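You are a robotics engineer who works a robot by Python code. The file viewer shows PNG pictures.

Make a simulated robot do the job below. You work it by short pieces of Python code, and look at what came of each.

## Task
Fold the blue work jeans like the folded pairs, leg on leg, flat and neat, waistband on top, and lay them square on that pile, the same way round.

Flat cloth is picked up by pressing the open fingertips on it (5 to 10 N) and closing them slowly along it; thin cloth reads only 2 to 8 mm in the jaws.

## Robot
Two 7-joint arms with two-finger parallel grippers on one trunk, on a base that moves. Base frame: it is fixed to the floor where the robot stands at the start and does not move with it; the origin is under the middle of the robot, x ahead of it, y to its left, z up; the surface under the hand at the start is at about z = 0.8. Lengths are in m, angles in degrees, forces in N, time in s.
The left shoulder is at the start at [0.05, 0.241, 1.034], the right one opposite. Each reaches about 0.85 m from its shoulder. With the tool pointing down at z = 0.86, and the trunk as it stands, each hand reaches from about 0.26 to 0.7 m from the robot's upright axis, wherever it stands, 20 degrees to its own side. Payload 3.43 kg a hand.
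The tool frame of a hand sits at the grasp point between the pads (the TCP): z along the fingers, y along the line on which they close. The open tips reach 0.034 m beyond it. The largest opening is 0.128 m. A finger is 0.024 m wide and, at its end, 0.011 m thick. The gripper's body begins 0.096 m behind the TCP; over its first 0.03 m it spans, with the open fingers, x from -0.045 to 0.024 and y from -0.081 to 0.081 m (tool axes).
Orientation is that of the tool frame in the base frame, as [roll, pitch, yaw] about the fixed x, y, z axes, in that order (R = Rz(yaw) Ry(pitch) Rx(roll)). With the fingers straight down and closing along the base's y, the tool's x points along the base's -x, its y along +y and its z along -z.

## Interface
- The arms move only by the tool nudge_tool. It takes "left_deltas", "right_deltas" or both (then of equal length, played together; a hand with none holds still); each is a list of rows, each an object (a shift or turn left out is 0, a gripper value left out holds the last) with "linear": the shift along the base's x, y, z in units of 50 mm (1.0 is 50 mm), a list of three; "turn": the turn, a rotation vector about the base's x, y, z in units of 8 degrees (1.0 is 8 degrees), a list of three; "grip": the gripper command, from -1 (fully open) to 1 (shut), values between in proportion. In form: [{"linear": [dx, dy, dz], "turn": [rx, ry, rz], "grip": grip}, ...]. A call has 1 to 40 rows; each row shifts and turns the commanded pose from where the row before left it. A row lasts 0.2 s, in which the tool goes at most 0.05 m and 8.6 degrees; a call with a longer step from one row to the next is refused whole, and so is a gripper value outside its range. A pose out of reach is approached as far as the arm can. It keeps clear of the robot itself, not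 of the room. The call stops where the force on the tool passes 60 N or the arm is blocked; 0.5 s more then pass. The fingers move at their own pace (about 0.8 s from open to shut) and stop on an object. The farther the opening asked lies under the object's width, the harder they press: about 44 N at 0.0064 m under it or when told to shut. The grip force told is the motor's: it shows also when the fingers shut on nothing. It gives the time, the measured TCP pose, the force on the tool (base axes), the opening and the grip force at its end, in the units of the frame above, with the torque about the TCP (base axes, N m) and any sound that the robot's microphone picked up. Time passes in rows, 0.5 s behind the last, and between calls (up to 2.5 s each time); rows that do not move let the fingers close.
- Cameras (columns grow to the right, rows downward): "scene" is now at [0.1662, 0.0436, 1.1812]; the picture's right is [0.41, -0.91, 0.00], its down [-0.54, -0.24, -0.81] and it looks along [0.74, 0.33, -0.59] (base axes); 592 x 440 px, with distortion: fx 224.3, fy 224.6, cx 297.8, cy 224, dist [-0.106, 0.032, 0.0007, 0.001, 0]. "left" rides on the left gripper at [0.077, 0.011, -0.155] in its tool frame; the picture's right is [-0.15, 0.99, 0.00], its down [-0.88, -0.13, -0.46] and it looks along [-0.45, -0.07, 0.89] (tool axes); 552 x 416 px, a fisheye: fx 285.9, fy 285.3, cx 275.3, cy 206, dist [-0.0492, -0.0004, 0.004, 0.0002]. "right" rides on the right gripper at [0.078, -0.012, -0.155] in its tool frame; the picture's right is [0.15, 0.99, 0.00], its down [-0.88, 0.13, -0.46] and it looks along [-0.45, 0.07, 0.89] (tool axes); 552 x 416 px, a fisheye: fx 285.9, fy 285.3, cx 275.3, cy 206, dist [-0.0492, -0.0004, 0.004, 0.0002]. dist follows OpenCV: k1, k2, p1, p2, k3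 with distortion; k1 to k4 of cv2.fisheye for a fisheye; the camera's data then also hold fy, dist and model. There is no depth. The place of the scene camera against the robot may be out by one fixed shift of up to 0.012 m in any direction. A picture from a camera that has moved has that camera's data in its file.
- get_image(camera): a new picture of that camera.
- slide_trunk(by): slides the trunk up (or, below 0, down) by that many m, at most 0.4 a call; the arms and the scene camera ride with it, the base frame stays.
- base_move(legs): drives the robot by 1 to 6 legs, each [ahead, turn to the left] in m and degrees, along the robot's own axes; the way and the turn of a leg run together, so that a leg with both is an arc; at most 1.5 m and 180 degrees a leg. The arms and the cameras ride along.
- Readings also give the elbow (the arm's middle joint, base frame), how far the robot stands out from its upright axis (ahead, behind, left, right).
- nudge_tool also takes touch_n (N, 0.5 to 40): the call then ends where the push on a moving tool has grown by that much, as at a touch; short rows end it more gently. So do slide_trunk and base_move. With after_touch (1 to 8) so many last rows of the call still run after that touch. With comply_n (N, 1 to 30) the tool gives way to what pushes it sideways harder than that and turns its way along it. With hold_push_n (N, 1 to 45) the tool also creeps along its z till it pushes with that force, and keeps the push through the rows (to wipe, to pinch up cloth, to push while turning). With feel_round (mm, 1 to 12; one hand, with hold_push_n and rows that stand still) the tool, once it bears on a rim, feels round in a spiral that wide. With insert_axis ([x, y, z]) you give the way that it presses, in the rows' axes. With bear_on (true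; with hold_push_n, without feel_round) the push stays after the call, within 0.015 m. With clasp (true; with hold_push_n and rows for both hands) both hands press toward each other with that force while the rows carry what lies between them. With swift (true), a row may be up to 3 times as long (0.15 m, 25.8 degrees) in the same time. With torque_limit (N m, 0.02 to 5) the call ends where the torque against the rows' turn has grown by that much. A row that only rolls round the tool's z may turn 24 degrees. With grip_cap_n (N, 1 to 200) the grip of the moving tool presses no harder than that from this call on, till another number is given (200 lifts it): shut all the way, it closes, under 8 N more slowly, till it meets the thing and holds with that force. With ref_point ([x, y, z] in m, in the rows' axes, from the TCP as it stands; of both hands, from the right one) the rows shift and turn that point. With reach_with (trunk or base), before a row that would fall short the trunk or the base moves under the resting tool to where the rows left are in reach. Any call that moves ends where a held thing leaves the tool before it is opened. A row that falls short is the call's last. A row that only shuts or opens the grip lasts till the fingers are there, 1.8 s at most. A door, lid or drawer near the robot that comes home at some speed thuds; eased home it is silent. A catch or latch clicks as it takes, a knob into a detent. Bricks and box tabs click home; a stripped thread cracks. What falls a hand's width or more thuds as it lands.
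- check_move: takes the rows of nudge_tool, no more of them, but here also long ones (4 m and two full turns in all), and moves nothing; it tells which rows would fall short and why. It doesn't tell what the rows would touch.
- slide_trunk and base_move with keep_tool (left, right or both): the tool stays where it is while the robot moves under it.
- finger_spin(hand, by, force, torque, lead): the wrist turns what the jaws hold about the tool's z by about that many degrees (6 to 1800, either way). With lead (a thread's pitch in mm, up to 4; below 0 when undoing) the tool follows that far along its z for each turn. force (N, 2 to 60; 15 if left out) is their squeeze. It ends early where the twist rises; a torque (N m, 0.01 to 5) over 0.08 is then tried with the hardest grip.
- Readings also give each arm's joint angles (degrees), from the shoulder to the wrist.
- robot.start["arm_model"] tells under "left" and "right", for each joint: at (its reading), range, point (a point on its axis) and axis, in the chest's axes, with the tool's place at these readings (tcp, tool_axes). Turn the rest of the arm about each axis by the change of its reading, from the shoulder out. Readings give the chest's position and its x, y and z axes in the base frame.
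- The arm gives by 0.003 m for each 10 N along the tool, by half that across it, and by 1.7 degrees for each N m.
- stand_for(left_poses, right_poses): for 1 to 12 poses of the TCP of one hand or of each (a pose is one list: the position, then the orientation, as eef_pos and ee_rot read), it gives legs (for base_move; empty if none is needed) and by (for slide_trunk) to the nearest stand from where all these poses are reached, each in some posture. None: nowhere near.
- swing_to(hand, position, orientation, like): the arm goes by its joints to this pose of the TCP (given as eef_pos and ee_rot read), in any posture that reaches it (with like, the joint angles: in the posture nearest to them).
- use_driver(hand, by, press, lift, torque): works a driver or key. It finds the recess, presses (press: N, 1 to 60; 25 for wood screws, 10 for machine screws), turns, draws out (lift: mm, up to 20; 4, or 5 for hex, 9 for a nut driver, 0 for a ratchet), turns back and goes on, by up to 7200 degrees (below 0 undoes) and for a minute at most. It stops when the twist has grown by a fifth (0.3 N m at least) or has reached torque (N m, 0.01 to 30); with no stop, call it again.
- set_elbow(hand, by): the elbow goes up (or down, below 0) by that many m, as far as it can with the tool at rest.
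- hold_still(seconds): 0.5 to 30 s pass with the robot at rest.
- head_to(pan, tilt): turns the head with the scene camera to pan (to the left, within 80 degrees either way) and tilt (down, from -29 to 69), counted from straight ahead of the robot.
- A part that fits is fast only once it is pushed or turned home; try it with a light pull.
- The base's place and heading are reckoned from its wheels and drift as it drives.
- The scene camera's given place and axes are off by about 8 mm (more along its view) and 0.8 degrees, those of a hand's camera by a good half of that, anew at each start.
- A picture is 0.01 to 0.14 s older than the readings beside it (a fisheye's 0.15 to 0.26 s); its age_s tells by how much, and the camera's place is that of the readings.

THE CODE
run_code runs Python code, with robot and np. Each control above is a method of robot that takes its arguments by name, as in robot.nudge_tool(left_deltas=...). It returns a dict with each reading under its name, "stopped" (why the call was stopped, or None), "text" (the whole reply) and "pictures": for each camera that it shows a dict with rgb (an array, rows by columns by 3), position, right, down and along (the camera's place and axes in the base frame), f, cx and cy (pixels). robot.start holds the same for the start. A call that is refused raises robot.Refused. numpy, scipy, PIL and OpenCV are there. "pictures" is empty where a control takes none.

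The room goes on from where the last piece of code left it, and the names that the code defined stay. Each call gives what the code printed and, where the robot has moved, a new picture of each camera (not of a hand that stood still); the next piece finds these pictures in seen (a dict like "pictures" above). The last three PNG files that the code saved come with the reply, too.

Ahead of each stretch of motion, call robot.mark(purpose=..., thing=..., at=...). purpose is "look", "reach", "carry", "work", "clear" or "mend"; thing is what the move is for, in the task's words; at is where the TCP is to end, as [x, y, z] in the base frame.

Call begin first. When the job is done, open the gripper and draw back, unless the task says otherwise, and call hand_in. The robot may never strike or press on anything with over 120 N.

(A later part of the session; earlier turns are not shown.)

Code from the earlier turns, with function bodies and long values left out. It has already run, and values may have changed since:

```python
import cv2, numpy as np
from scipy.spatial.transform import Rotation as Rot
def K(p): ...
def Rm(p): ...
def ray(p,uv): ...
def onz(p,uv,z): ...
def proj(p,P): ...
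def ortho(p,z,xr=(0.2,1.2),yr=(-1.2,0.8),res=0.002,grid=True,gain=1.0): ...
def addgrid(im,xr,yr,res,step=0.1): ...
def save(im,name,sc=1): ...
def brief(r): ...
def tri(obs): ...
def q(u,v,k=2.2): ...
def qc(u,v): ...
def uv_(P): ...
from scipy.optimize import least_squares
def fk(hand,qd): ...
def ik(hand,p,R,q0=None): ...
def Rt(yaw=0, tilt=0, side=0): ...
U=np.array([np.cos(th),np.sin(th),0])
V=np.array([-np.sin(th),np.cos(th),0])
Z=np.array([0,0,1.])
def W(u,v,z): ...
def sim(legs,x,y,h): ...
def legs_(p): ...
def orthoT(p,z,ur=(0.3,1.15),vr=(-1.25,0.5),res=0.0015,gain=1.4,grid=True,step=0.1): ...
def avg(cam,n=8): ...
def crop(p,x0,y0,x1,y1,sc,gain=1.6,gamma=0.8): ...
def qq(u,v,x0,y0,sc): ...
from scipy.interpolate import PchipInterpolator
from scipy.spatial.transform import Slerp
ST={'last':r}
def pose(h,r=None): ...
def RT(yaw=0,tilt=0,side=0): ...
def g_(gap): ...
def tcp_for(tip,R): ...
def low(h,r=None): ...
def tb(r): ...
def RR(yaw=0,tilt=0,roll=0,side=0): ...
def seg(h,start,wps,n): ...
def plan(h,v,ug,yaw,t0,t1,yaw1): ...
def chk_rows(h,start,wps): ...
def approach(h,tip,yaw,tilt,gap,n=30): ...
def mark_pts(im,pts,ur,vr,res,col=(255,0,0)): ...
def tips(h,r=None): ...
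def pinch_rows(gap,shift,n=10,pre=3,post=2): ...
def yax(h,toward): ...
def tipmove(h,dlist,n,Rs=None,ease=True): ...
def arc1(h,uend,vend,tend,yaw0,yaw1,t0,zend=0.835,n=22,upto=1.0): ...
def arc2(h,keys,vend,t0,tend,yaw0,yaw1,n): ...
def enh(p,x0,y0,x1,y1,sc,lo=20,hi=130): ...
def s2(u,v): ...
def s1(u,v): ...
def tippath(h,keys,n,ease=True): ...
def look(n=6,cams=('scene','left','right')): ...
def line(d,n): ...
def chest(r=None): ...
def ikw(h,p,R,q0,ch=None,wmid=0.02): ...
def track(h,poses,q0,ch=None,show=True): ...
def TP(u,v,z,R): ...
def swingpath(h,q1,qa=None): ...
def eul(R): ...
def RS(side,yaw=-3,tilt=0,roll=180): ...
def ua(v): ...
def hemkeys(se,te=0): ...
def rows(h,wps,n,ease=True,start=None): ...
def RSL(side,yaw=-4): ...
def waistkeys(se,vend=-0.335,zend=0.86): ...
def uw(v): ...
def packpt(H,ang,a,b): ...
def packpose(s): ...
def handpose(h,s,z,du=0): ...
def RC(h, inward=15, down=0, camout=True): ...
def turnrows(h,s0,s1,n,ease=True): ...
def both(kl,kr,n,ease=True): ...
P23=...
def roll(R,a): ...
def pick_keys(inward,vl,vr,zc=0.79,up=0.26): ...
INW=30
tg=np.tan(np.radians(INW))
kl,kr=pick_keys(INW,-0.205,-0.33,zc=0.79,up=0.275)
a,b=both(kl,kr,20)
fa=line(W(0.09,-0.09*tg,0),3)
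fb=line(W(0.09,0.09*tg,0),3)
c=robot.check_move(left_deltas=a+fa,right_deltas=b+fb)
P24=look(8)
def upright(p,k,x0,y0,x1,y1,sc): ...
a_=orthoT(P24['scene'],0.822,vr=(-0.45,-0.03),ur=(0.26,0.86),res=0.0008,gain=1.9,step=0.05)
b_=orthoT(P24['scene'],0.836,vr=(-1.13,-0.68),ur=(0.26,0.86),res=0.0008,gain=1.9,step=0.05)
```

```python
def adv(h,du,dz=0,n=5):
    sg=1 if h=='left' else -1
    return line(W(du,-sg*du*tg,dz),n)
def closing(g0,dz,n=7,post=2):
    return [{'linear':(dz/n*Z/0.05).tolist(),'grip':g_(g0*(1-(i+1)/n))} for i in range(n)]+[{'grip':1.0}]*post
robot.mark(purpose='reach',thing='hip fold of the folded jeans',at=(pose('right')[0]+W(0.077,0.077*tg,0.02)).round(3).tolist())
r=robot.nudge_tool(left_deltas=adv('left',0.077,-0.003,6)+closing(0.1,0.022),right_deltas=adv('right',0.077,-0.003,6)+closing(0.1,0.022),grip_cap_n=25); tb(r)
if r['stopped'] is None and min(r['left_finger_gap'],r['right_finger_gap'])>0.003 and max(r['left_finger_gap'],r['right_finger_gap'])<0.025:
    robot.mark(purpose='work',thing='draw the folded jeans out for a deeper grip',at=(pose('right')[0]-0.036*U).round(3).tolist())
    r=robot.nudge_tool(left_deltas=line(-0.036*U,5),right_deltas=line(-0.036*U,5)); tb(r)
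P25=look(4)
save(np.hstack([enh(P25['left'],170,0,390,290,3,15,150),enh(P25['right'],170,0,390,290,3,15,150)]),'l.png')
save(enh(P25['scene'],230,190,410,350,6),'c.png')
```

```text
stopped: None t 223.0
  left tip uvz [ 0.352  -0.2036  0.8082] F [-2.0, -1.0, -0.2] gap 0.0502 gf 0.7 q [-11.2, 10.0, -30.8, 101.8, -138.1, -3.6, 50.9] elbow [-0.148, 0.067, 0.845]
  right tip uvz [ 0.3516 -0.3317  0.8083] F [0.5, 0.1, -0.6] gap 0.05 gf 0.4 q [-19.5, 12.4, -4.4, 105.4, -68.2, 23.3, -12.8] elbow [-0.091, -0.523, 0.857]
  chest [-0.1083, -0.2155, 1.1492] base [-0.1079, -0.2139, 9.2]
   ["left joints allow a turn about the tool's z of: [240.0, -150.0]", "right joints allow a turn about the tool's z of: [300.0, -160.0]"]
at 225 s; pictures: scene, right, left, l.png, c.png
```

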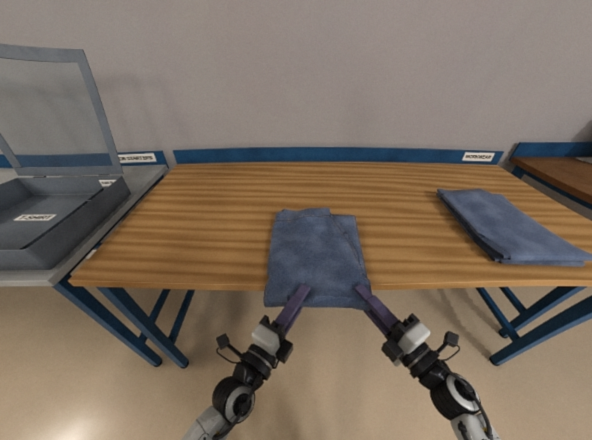

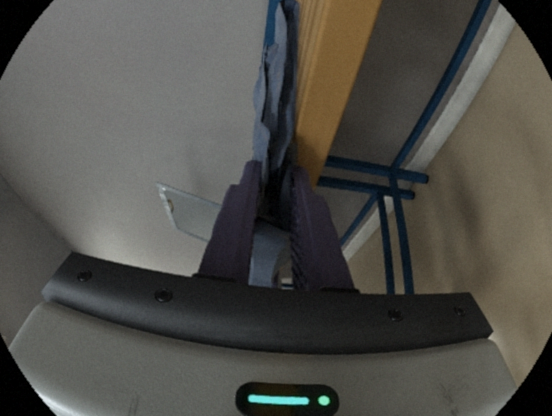

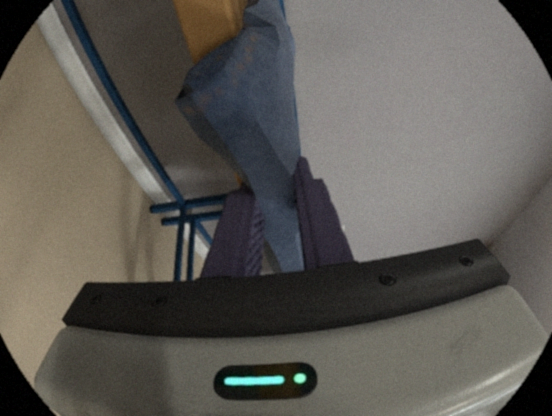

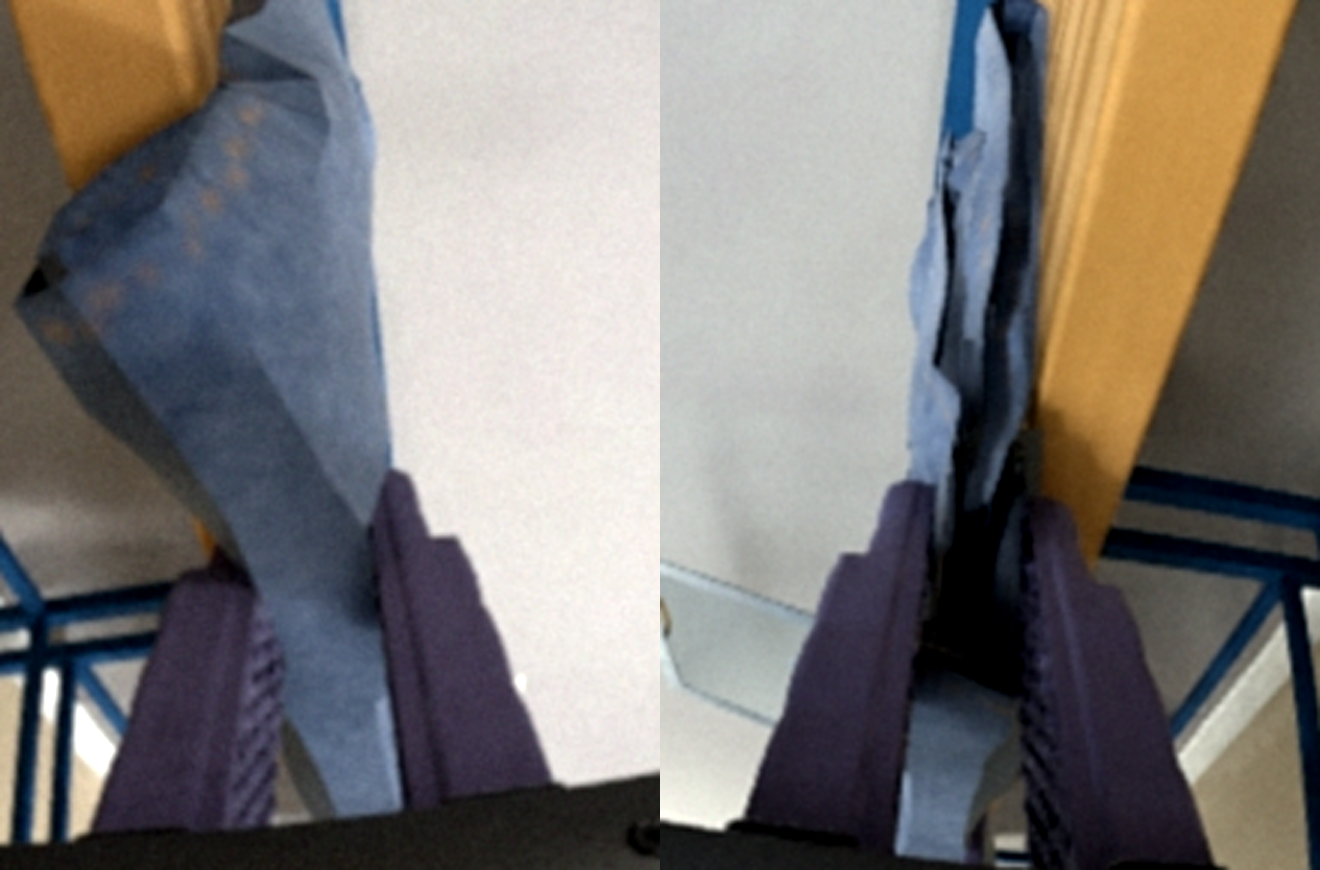

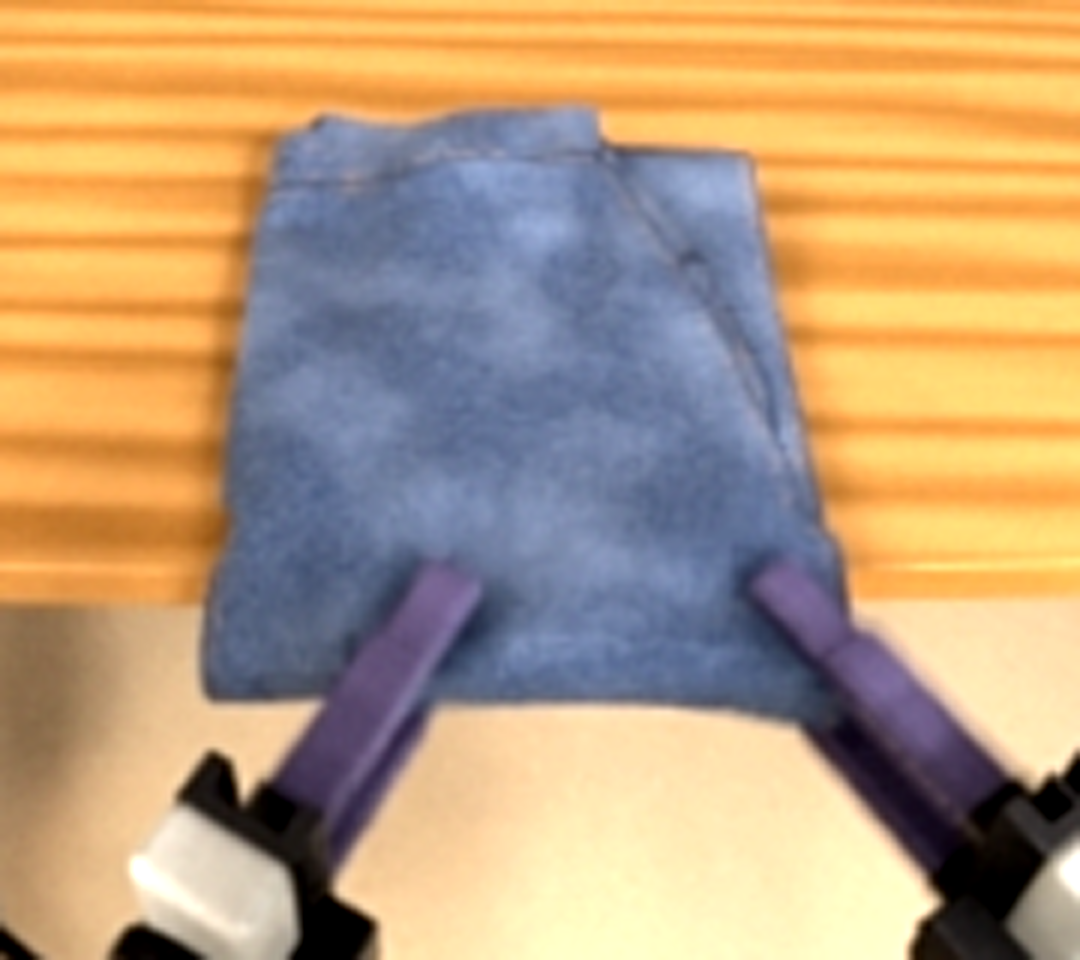

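```python
r=robot.hold_still(seconds=0.8); tb(r)
if min(r['left_finger_gap'],r['right_finger_gap'])>0.003 and max(r['left_finger_gap'],r['right_finger_gap'])<0.025:
    robot.mark(purpose='work',thing='draw the folded jeans out for a deeper grip',at=(pose('right')[0]-0.036*U).round(3).tolist())
    r=robot.nudge_tool(left_deltas=line(-0.036*U,5),right_deltas=line(-0.036*U,5)); tb(r)
P25=look(4)
save(np.hstack([enh(P25['left'],170,0,390,290,3,15,150),enh(P25['right'],170,0,390,290,3,15,150)]),'l.png')
save(enh(P25['scene'],230,190,410,350,6),'c.png')
```

```text
stopped: None t 225.5
  left tip uvz [ 0.3528 -0.2037  0.8085] F [1.8, -3.8, 1.2] gap 0.0172 gf 23.1 q [-10.7, 10.5, -31.4, 101.4, -137.7, -4.4, 51.0] elbow [-0.146, 0.0701, 0.845]
  right tip uvz [ 0.3517 -0.3312  0.8089] F [0.4, 1.7, 0.8] gap 0.0172 gf 23.9 q [-19.4, 11.9, -4.0, 105.0, -67.7, 24.2, -13.9] elbow [-0.091, -0.5199, 0.856]
  chest [-0.1082, -0.2155, 1.1492] base [-0.1079, -0.2139, 9.2]
stopped: None t 228.1
  left tip uvz [ 0.3168 -0.2036  0.8088] F [0.6, -1.9, 1.5] gap 0.0172 gf 23.0 q [-13.1, 16.5, -37.8, 105.7, -110.3, -11.5, 25.3] elbow [-0.163, 0.097, 0.853]
  right tip uvz [ 0.3157 -0.3309  0.8089] F [1.0, 1.6, 0.1] gap 0.0172 gf 23.3 q [-26.3, 10.0, -1.9, 109.4, -66.2, 26.3, -17.5] elbow [-0.127, -0.517, 0.867]
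  chest [-0.108, -0.2154, 1.1495] base [-0.1079, -0.2139, 9.2]
   ["left joints allow a turn about the tool's z of: [20.0, -150.0]", "right joints allow a turn about the tool's z of: [300.0, -110.0]"]
at 228 s; pictures: scene, right, left, l.png, c.png
```

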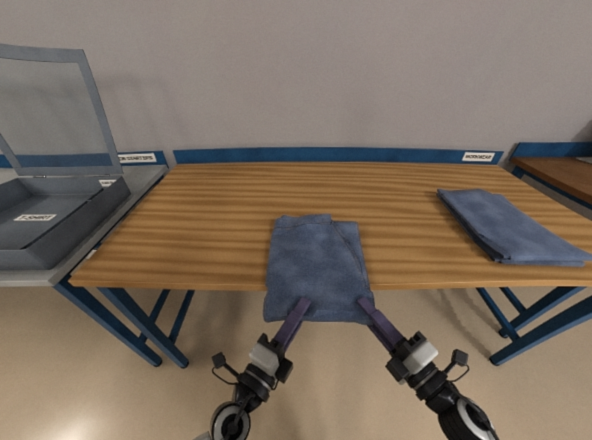

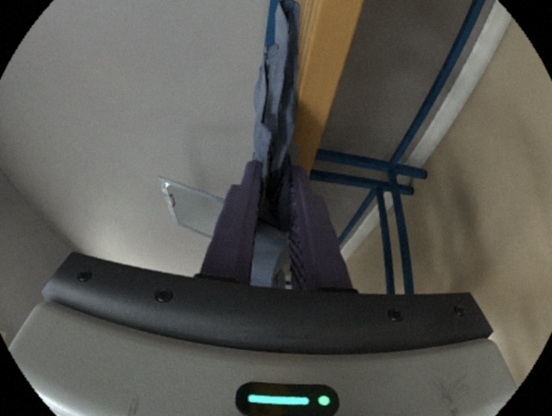

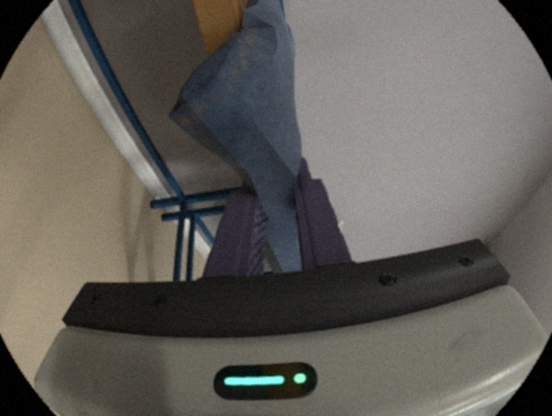

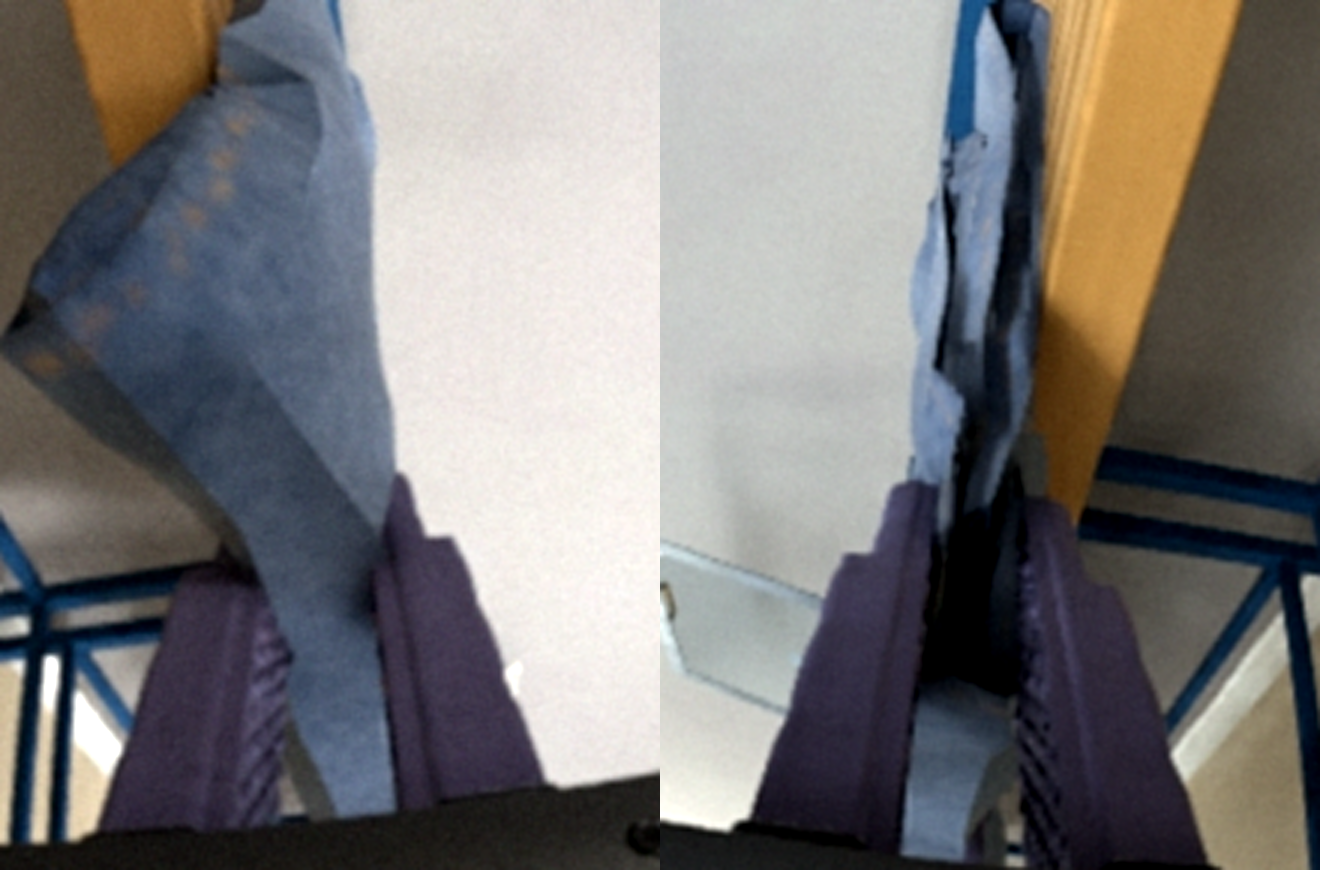

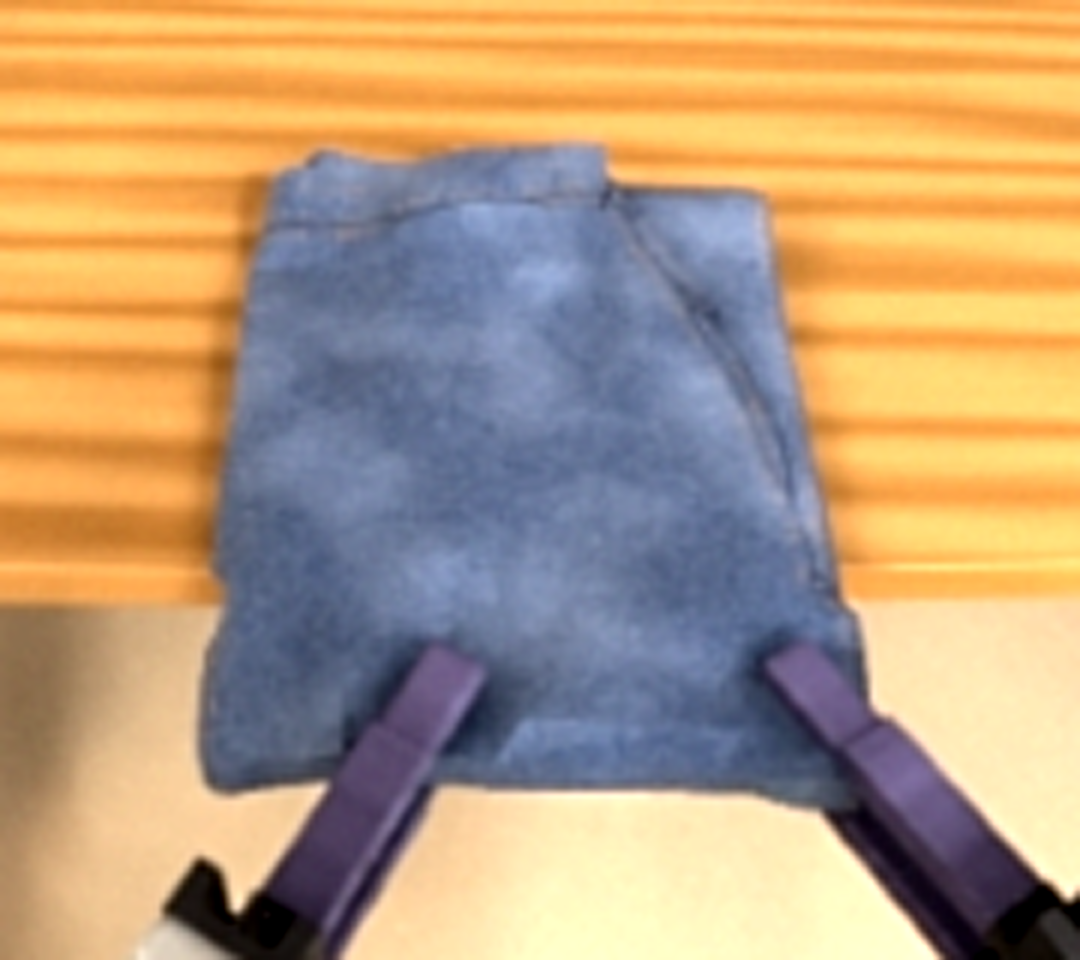

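```python
for h,dv in (('left',-0.004),('right',0.008)):
    rw=[{'grip':g_(0.05),'linear':(-0.004*Z/0.05).tolist()},{'grip':g_(0.05)},{'grip':g_(0.05)}]+line(W(0.032,dv,0),3)+[{'grip':g_(0.025),'linear':(0.004*Z/0.05).tolist()},{'grip':1.0},{'grip':1.0}]
    robot.mark(purpose='reach',thing='deeper grip on the folded jeans',at=(pose(h)[0]+W(0.032,dv,0)).round(3).tolist())
    r=robot.nudge_tool(**{h+'_deltas':rw},grip_cap_n=200); tb(r)
P26=look(4)
save(np.hstack([enh(P26['left'],170,0,390,290,3,15,150),enh(P26['right'],170,0,390,290,3,15,150)]),'l.png')
save(orthoT(P26['scene'],0.822,vr=(-0.45,-0.03),ur=(0.2,0.7),res=0.0006,gain=1.9,step=0.05),'c.png')
```

```text
stopped: None t 231.3
  left tip uvz [ 0.3488 -0.2076  0.809 ] F [1.3, -5.4, 0.5] gap 0.018 gf 38.9 q [-8.2, 14.5, -37.0, 101.5, -108.6, -9.7, 25.2] elbow [-0.136, 0.091, 0.847]
  right tip uvz [ 0.3161 -0.3313  0.8089] F [1.1, 2.5, 0.5] gap 0.0172 gf 22.7 q [-26.2, 10.0, -1.9, 109.3, -66.2, 26.3, -17.6] elbow [-0.127, -0.517, 0.867]
  chest [-0.1082, -0.2154, 1.1495] base [-0.1079, -0.2139, 9.2]
   ["left joints allow a turn about the tool's z of: [90.0, -150.0]"]
stopped: None t 234.2
  left tip uvz [ 0.349  -0.2071  0.8092] F [1.6, -3.7, 0.8] gap 0.018 gf 38.7 q [-8.2, 14.4, -37.0, 101.5, -108.6, -9.8, 25.2] elbow [-0.136, 0.091, 0.847]
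  right tip uvz [ 0.3481 -0.3233  0.8086] F [-0.7, -0.5, 0.9] gap 0.0154 gf 43.7 q [-19.9, 11.9, -5.4, 105.8, -68.2, 22.8, -13.6] elbow [-0.093, -0.52, 0.857]
  chest [-0.1082, -0.2155, 1.1495] base [-0.1079, -0.2139, 9.2]
   ["right joints allow a turn about the tool's z of: [300.0, -160.0]"]
at 234 s; pictures: scene, right, left, l.png, c.png
```

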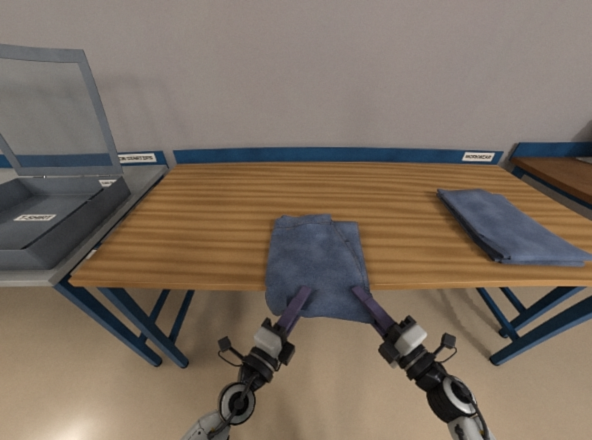

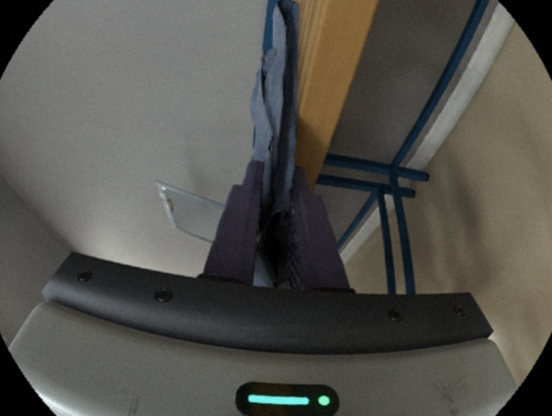

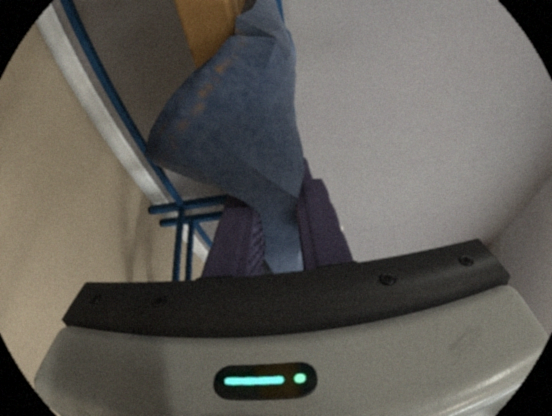

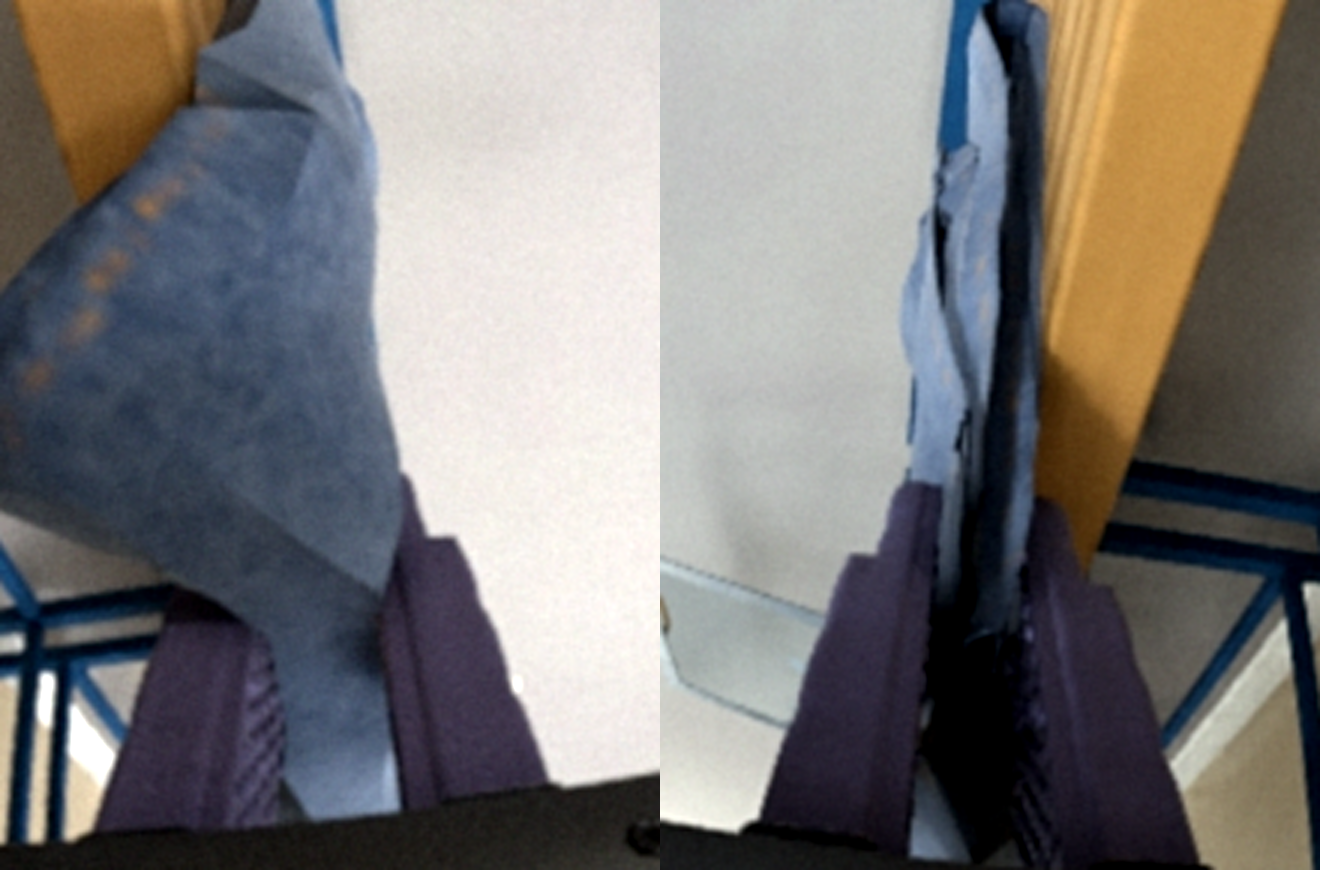

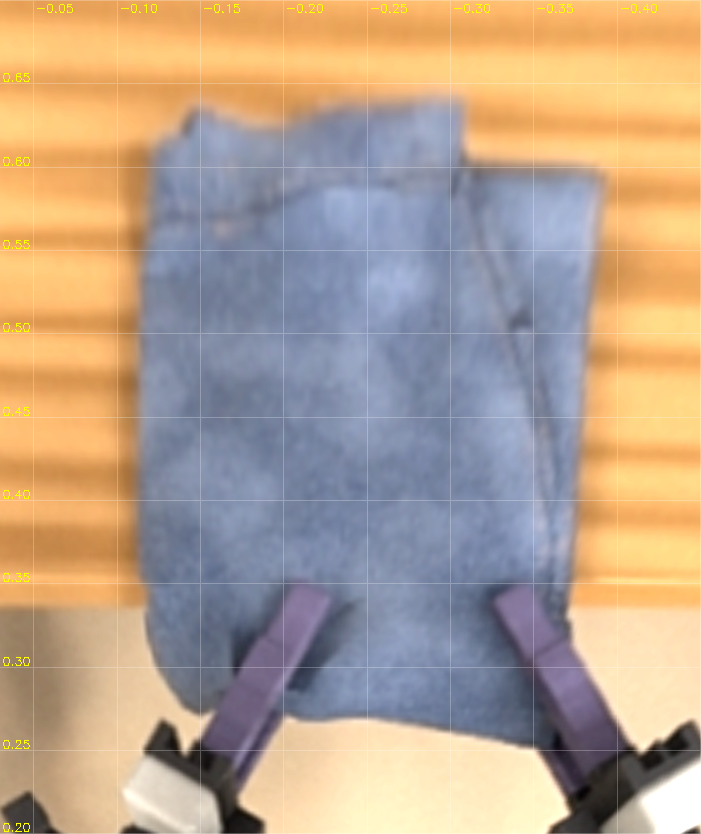

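```python
G={h:(low(h),pose(h)[1]) for h in ('left','right')}; M0=(G['left'][0]+G['right'][0])/2
def carrypose(h,u,v,z,pitch,yaw=0):
    Q=Rot.from_rotvec(Z*np.radians(yaw)).as_matrix()@Rot.from_rotvec(V*np.radians(pitch)).as_matrix()
    R=Q@G[h][1]; return tcp_for(W(u,v,z)+Q@(G[h][0]-M0),R),R
def carry(keys,n,k0,ease=True):
    """keys: (s,u,v,z,pitch,yaw); k0: present (u,v,z,pitch,yaw). Rigid motion of both hands"""
    f=PchipInterpolator([0]+[k[0] for k in keys],np.array([k0]+[k[1:] for k in keys],float))
    while True:
        t=np.linspace(0,1,n+1)
        if ease: t=np.clip(t-0.6*np.sin(2*np.pi*t)/(2*np.pi),0,1)
        out=[]
        for h in ('left','right'):
            ps=[carrypose(h,*f(x)) for x in t]; out.append(chk_rows(h,ps[0],[(0,)+p for p in ps[1:]]))
        if max(np.linalg.norm(d['linear']) for o in out for d in o)<=0.95 and max(np.linalg.norm(d['turn']) for o in out for d in o)<=1: return out
        n+=1
k0=(M0@U,M0@V,M0[2],0,0); print(np.round(k0,4))
vm=k0[1]
def liftkeys(pe): return [(0.15,0.352,vm,0.855,12,0),(0.4,0.385,vm,0.95,30,0),(0.7,0.44,vm,1.07,0.9*pe,0),(1,0.47,vm,1.19,pe,0)]
for pe in (40,50):
    a,b=carry(liftkeys(pe),20,k0)
    # the laying, as seen from a stand 0.11 nearer
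    ex=[(0.76-0.11,vm+0.03,1.19,40,3),(0.76-0.11,vm+0.03,1.13,40,3),(0.69-0.11,vm+0.03,1.08,40,3),(0.62-0.11,vm+0.03,1.03,40,3),(0.55-0.11,vm+0.03,0.96,35,3),(0.51-0.11,vm+0.03,0.9,22,3),(0.49-0.11,vm+0.03,0.86,12,3)]
    ea,eb=[chk_rows(h,carrypose(h,*liftkeys(pe)[-1][1:]),[(0,)+carrypose(h,*k) for k in ex]) for h in ('left','right')]
    print(pe,len(a),robot.check_move(left_deltas=a+ea,right_deltas=b+eb)['text'])
```

```text
[ 0.3485 -0.2652  0.8089  0.      0.    ]
40 20 every row is in reach
50 20 every row is in reach
at 234 s; pictures: scene
```

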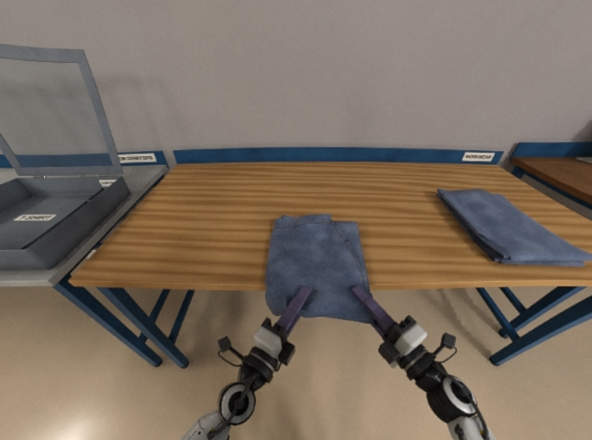

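```python
a,b=carry(liftkeys(50),22,k0); kc=liftkeys(50)[-1][1:]
robot.mark(purpose='carry',thing='folded blue work jeans',at=carrypose('right',*kc)[0].round(3).tolist())
r=robot.nudge_tool(left_deltas=a,right_deltas=b); tb(r)
```

```text
stopped: None t 239.8
  left tip uvz [ 0.4704 -0.2078  1.1884] F [-0.6, -2.6, -0.9] gap 0.0174 gf 35.9 q [85.7, 12.1, -38.5, 84.3, 59.9, -92.8, -44.9] elbow [0.195, 0.133, 1.142]
  right tip uvz [ 0.4694 -0.3239  1.1898] F [0.2, 1.0, -3.7] gap 0.0148 gf 42.1 q [98.2, 41.8, -60.4, 87.9, 90.1, -76.8, -53.2] elbow [0.247, -0.598, 1.194]
  chest [-0.1079, -0.2155, 1.1495] base [-0.1079, -0.2139, 9.2]
   ["left joints allow a turn about the tool's z of: [130.0, -220.0]", "right joints allow a turn about the tool's z of: [220.0, -110.0]"]
at 240 s; pictures: scene, right, left
```

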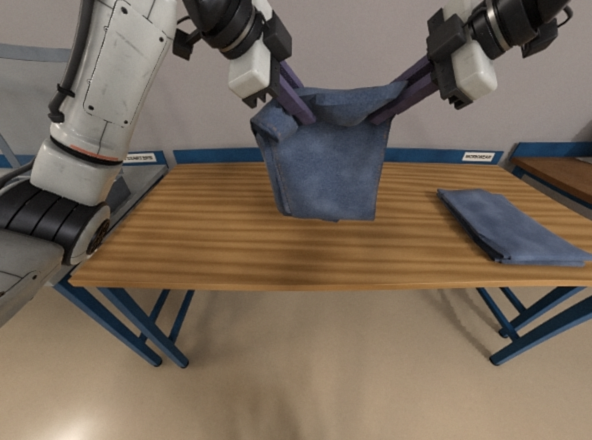

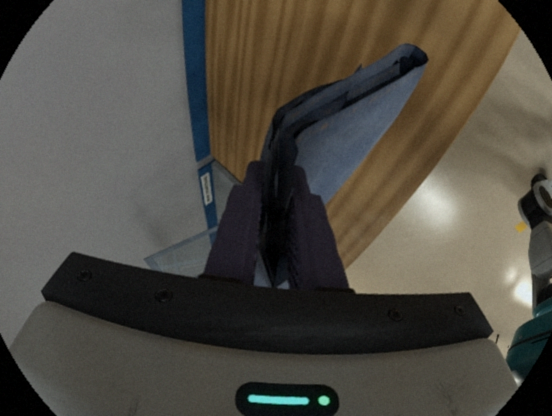

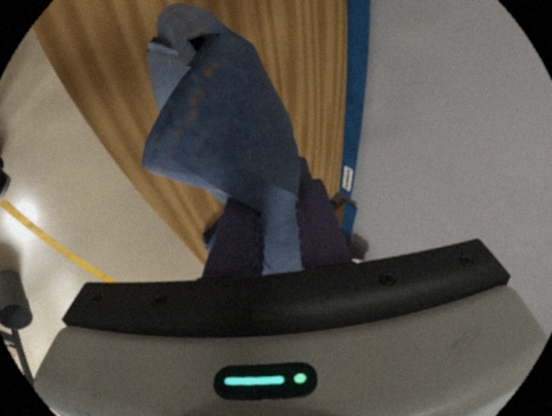

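```python
x0,y0,h0=ST['last']['robot x, y, heading']; tgt=W(-0.035,-0.88,0)
def legs2(p,rr=0.05): return [[rr*np.radians(p[0]),-p[0]+(9.7-h0)],[p[1],0],[rr*np.radians(p[0]),p[0]]]
sol=least_squares(lambda p: np.array(sim(legs2(p),x0,y0,h0)[:2])-tgt[:2],[85,0.6])
legs=[[round(float(a_),4),round(float(b_),2)] for a_,b_ in legs2(sol.x)]; print(legs,sim(legs,x0,y0,h0))
robot.mark(purpose='carry',thing='folded blue work jeans, to the pile',at=(pose('right')[0]+tgt-np.array([x0,y0,0])).round(3).tolist())
r=robot.base_move(legs=legs); tb(r)
```

```text
[[0.0779, -88.76], [0.5884, 0.0], [0.0779, 89.26]] (np.float64(0.11381534663724849), np.float64(-0.8733137397812231), np.float64(9.700000000000008))
stopped: None t 252.1
  left tip uvz [ 0.5926 -0.8665  1.188 ] F [-0.2, -3.0, -2.9] gap 0.0168 gf 33.5 q [86.0, 12.0, -38.5, 83.6, 60.4, -93.3, -45.4] elbow [0.422, -0.503, 1.144]
  right tip uvz [ 0.5948 -0.9823  1.1897] F [-0.2, 1.1, -2.9] gap 0.0144 gf 40.1 q [98.3, 41.5, -60.3, 87.5, 90.2, -77.2, -52.7] elbow [0.49, -1.23, 1.194]
  chest [0.1264, -0.8569, 1.1495] base [0.1241, -0.8549, 10.2]
at 252 s; pictures: scene, right, left
```

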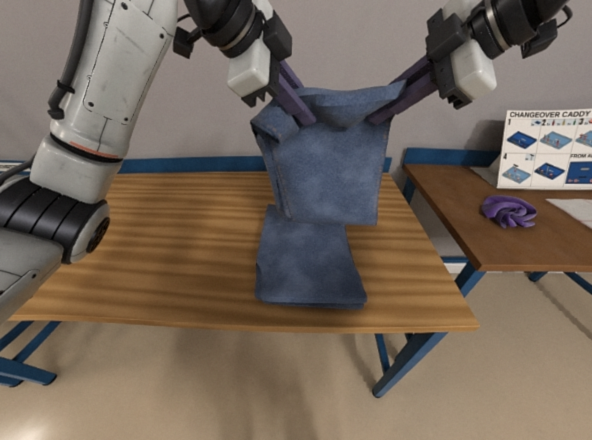

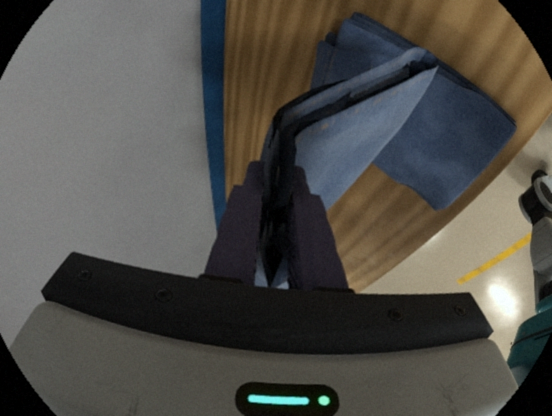

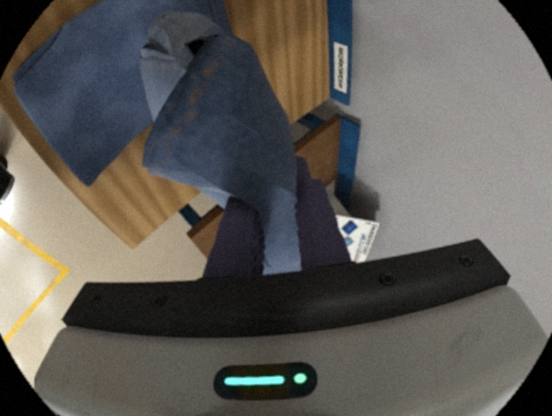

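```python
P27=dict(seen)
save(np.hstack([orthoT(P27[c],0.836,vr=(-1.15,-0.68),ur=(0.32,0.86),res=0.0011,gain=2.0,step=0.05) for c in ('scene','left','right')]),'o2.png')
save(enh(P27['scene'],230,70,420,330,4.5,20,170),'c.png')
save(enh(P27['right'],230,0,530,230,4.2,10,110),'r.png')
```

```text
at 252 s; pictures: o2.png, c.png, r.png
```

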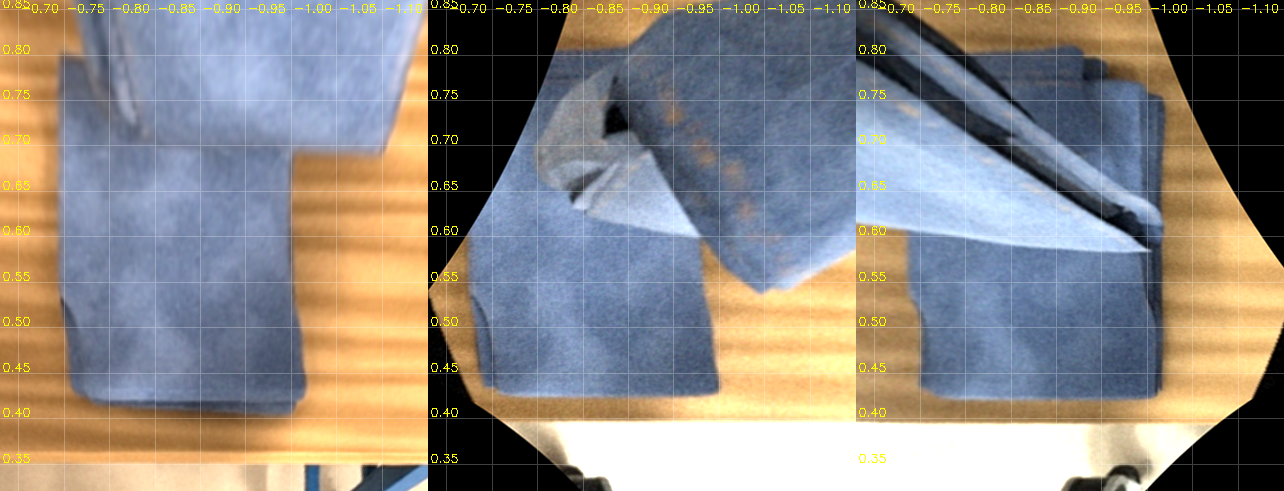

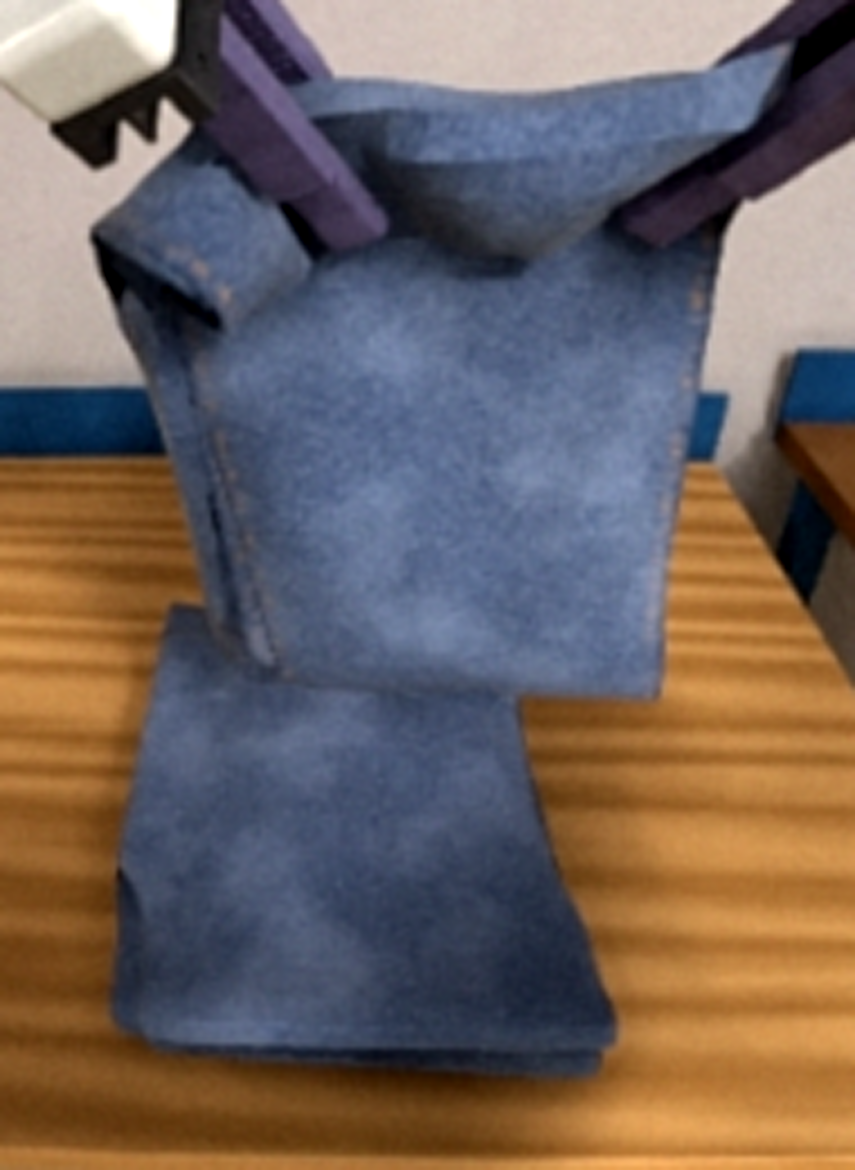

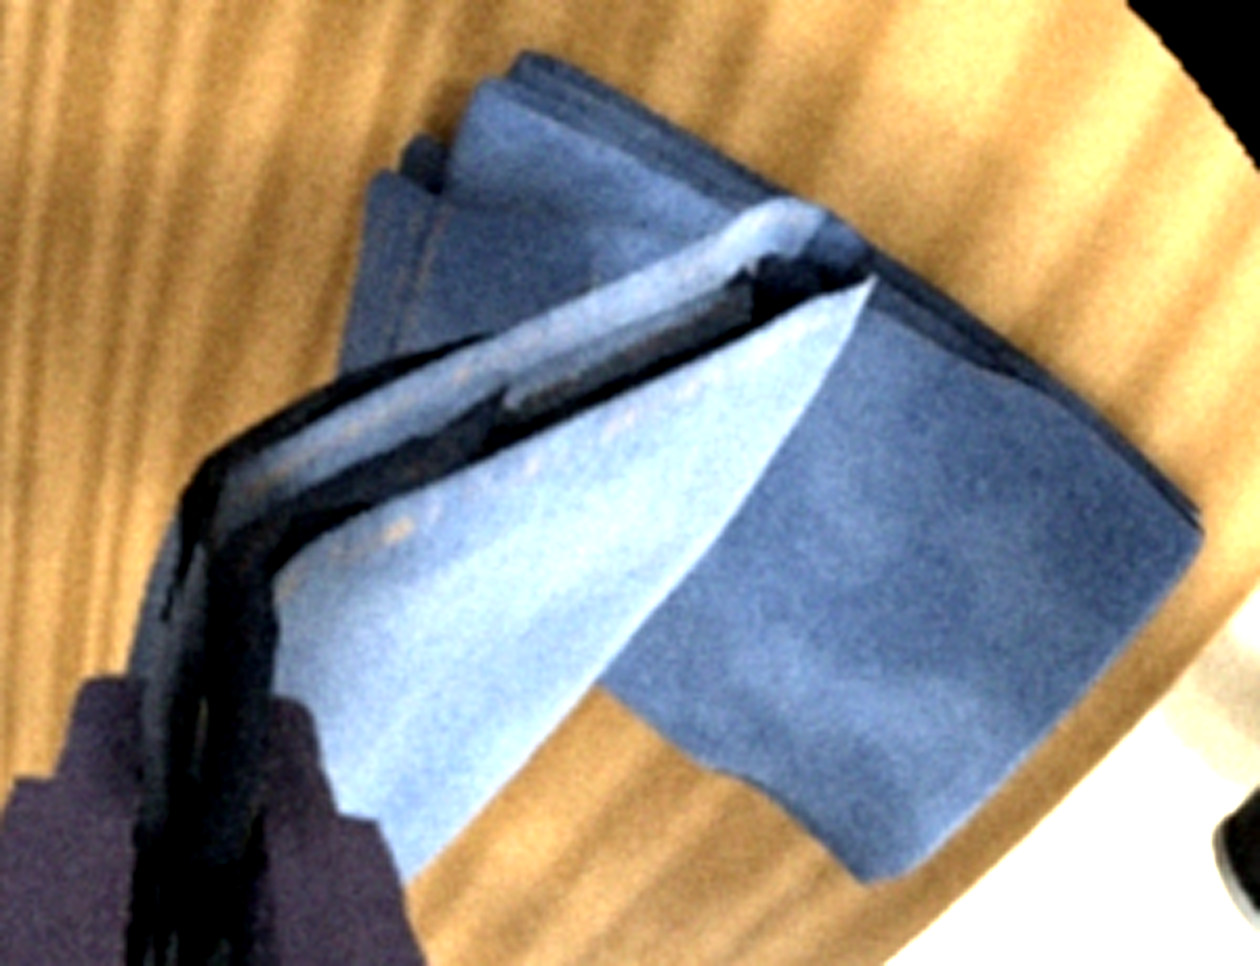

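```python
X,e=tri([(P27['scene'],(376.7,224.4)),(P27['right'],(438.3,66.7))]); print('bottom right corner',uv_(X),e)
Mc=(low('left')+low('right'))/2; kc=(Mc@U,Mc@V,Mc[2],50,1.0); print(np.round(kc,4))
for h in ('left','right'):
    p,R=carrypose(h,*kc); print(h,np.round(p-pose(h)[0],4),np.degrees(Rot.from_matrix(R@pose(h)[1].T).as_rotvec()).round(2))
def vv(u): return -0.899+0.044*(u-0.505)
keys=[(0.3,0.755,vv(0.775),1.19,42,2.5),(0.45,0.775,vv(0.775),1.14,40,2.5),(0.56,0.748,vv(0.748),1.103,42,2.5),(0.68,0.70,vv(0.70),1.068,46,2.5),(0.84,0.638,vv(0.638),1.022,47,2.5),(1,0.578,vv(0.578),0.962,40,2.5)]
a,b=carry(keys,34,kc)
c=robot.check_move(left_deltas=a,right_deltas=b); print(c['text'],len(a))
if 'every row' in c['text'] and abs(uv_(X)[0][0]-kc[0])<0.03 and 0.88<X[2]<0.94:
    robot.mark(purpose='carry',thing='folded blue work jeans, onto the pile',at=carrypose('right',*keys[-1][1:])[0].round(3).tolist())
    r=robot.nudge_tool(left_deltas=a,right_deltas=b); tb(r); kc=keys[-1][1:]
```

```text
bottom right corner [[ 0.565 -1.042  0.948]] [0.0052, 0.0052]
[ 0.5937 -0.9244  1.1888 50.      1.    ]
left [0.0003 0.0003 0.0004] [-0.2  -0.71  0.24]
right [-0.0006 -0.0003 -0.0007] [-0.09 -0.11  0.29]
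every row is in reach 34
at 254 s; pictures: scene
```

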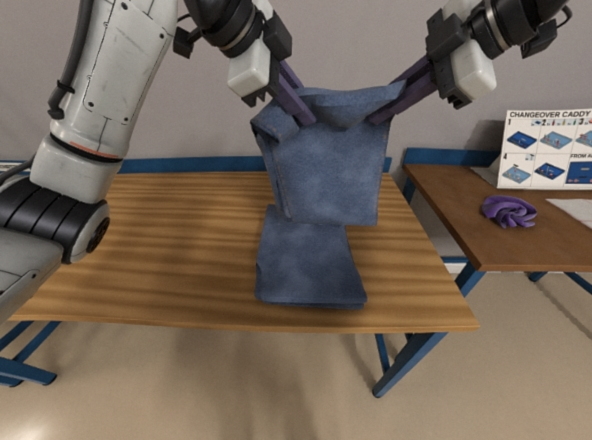

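```python
keys=[(0.3,0.765,vv(0.78),1.175,40,2.5),(0.45,0.785,vv(0.785),1.122,38,2.5),(0.56,0.757,vv(0.757),1.088,41,2.5),(0.68,0.707,vv(0.707),1.056,46,2.5),(0.84,0.642,vv(0.642),1.013,47,2.5),(1,0.58,vv(0.58),0.957,40,2.5)]
a,b=carry(keys,30,kc)
c=robot.check_move(left_deltas=a,right_deltas=b); print(c['text'],len(a))
if 'every row' in c['text']:
    robot.mark(purpose='carry',thing='folded blue work jeans, onto the pile',at=carrypose('right',*keys[-1][1:])[0].round(3).tolist())
    r=robot.nudge_tool(left_deltas=a,right_deltas=b); tb(r); kc=keys[-1][1:]
```

```text
every row is in reach 30
stopped: None t 261.8
  left tip uvz [ 0.5768 -0.8378  0.9558] F [2.7, 0.6, -1.0] gap 0.0168 gf 32.7 q [48.0, 27.5, -45.7, 110.9, 37.1, -67.8, -44.1] elbow [0.322, -0.442, 0.971]
  right tip uvz [ 0.5825 -0.9528  0.9575] F [0.5, -0.1, -1.5] gap 0.0144 gf 40.2 q [66.5, 51.6, -68.4, 111.0, 57.3, -44.4, -42.4] elbow [0.451, -1.277, 1.073]
  chest [0.1266, -0.8567, 1.1486] base [0.1241, -0.8549, 10.2]
   ["left joints allow a turn about the tool's z of: [230.0, -160.0]", "right joints allow a turn about the tool's z of: [270.0, -220.0]"]
at 262 s; pictures: scene, right, left
```

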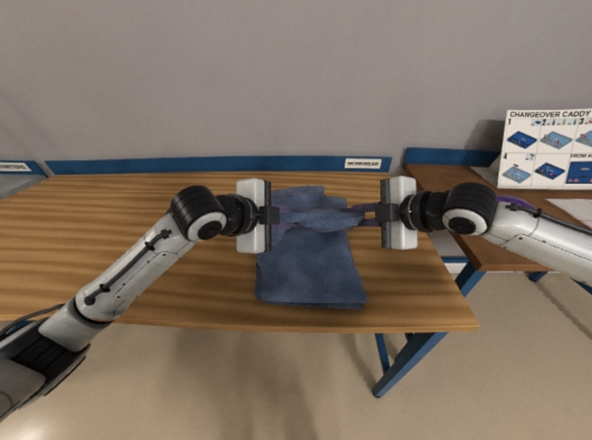

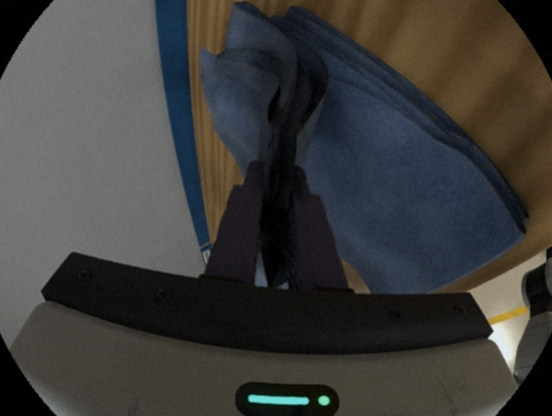

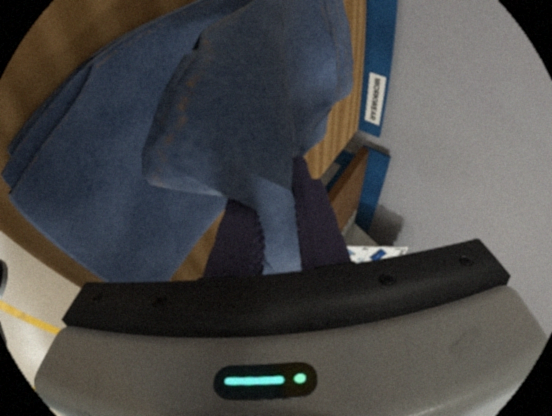

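```python
P28=look(4)
save(enh(P28['scene'],240,170,400,320,7,20,150),'c.png')
save(np.ascontiguousarray(np.rot90(enh(P28['right'],170,0,470,260,4,10,100),-1)),'r.png')
save(np.ascontiguousarray(np.rot90(enh(P28['left'],60,0,380,260,4,10,110),1)),'l.png')
X,e=tri([(P28['scene'],(351,198)),(P28['right'],(238,2))]); print('knee right corner',uv_(X),e)
X,e=tri([(P28['scene'],(323,186)),(P28['right'],(201,50))]); print('band right corner',uv_(X),e)
```

```text
knee right corner [[ 0.752 -1.023  0.895]] [0.0005, 0.0005]
band right corner [[ 0.809 -0.937  0.907]] [0.0031, 0.0031]
at 262 s; pictures: c.png, r.png, l.png
```

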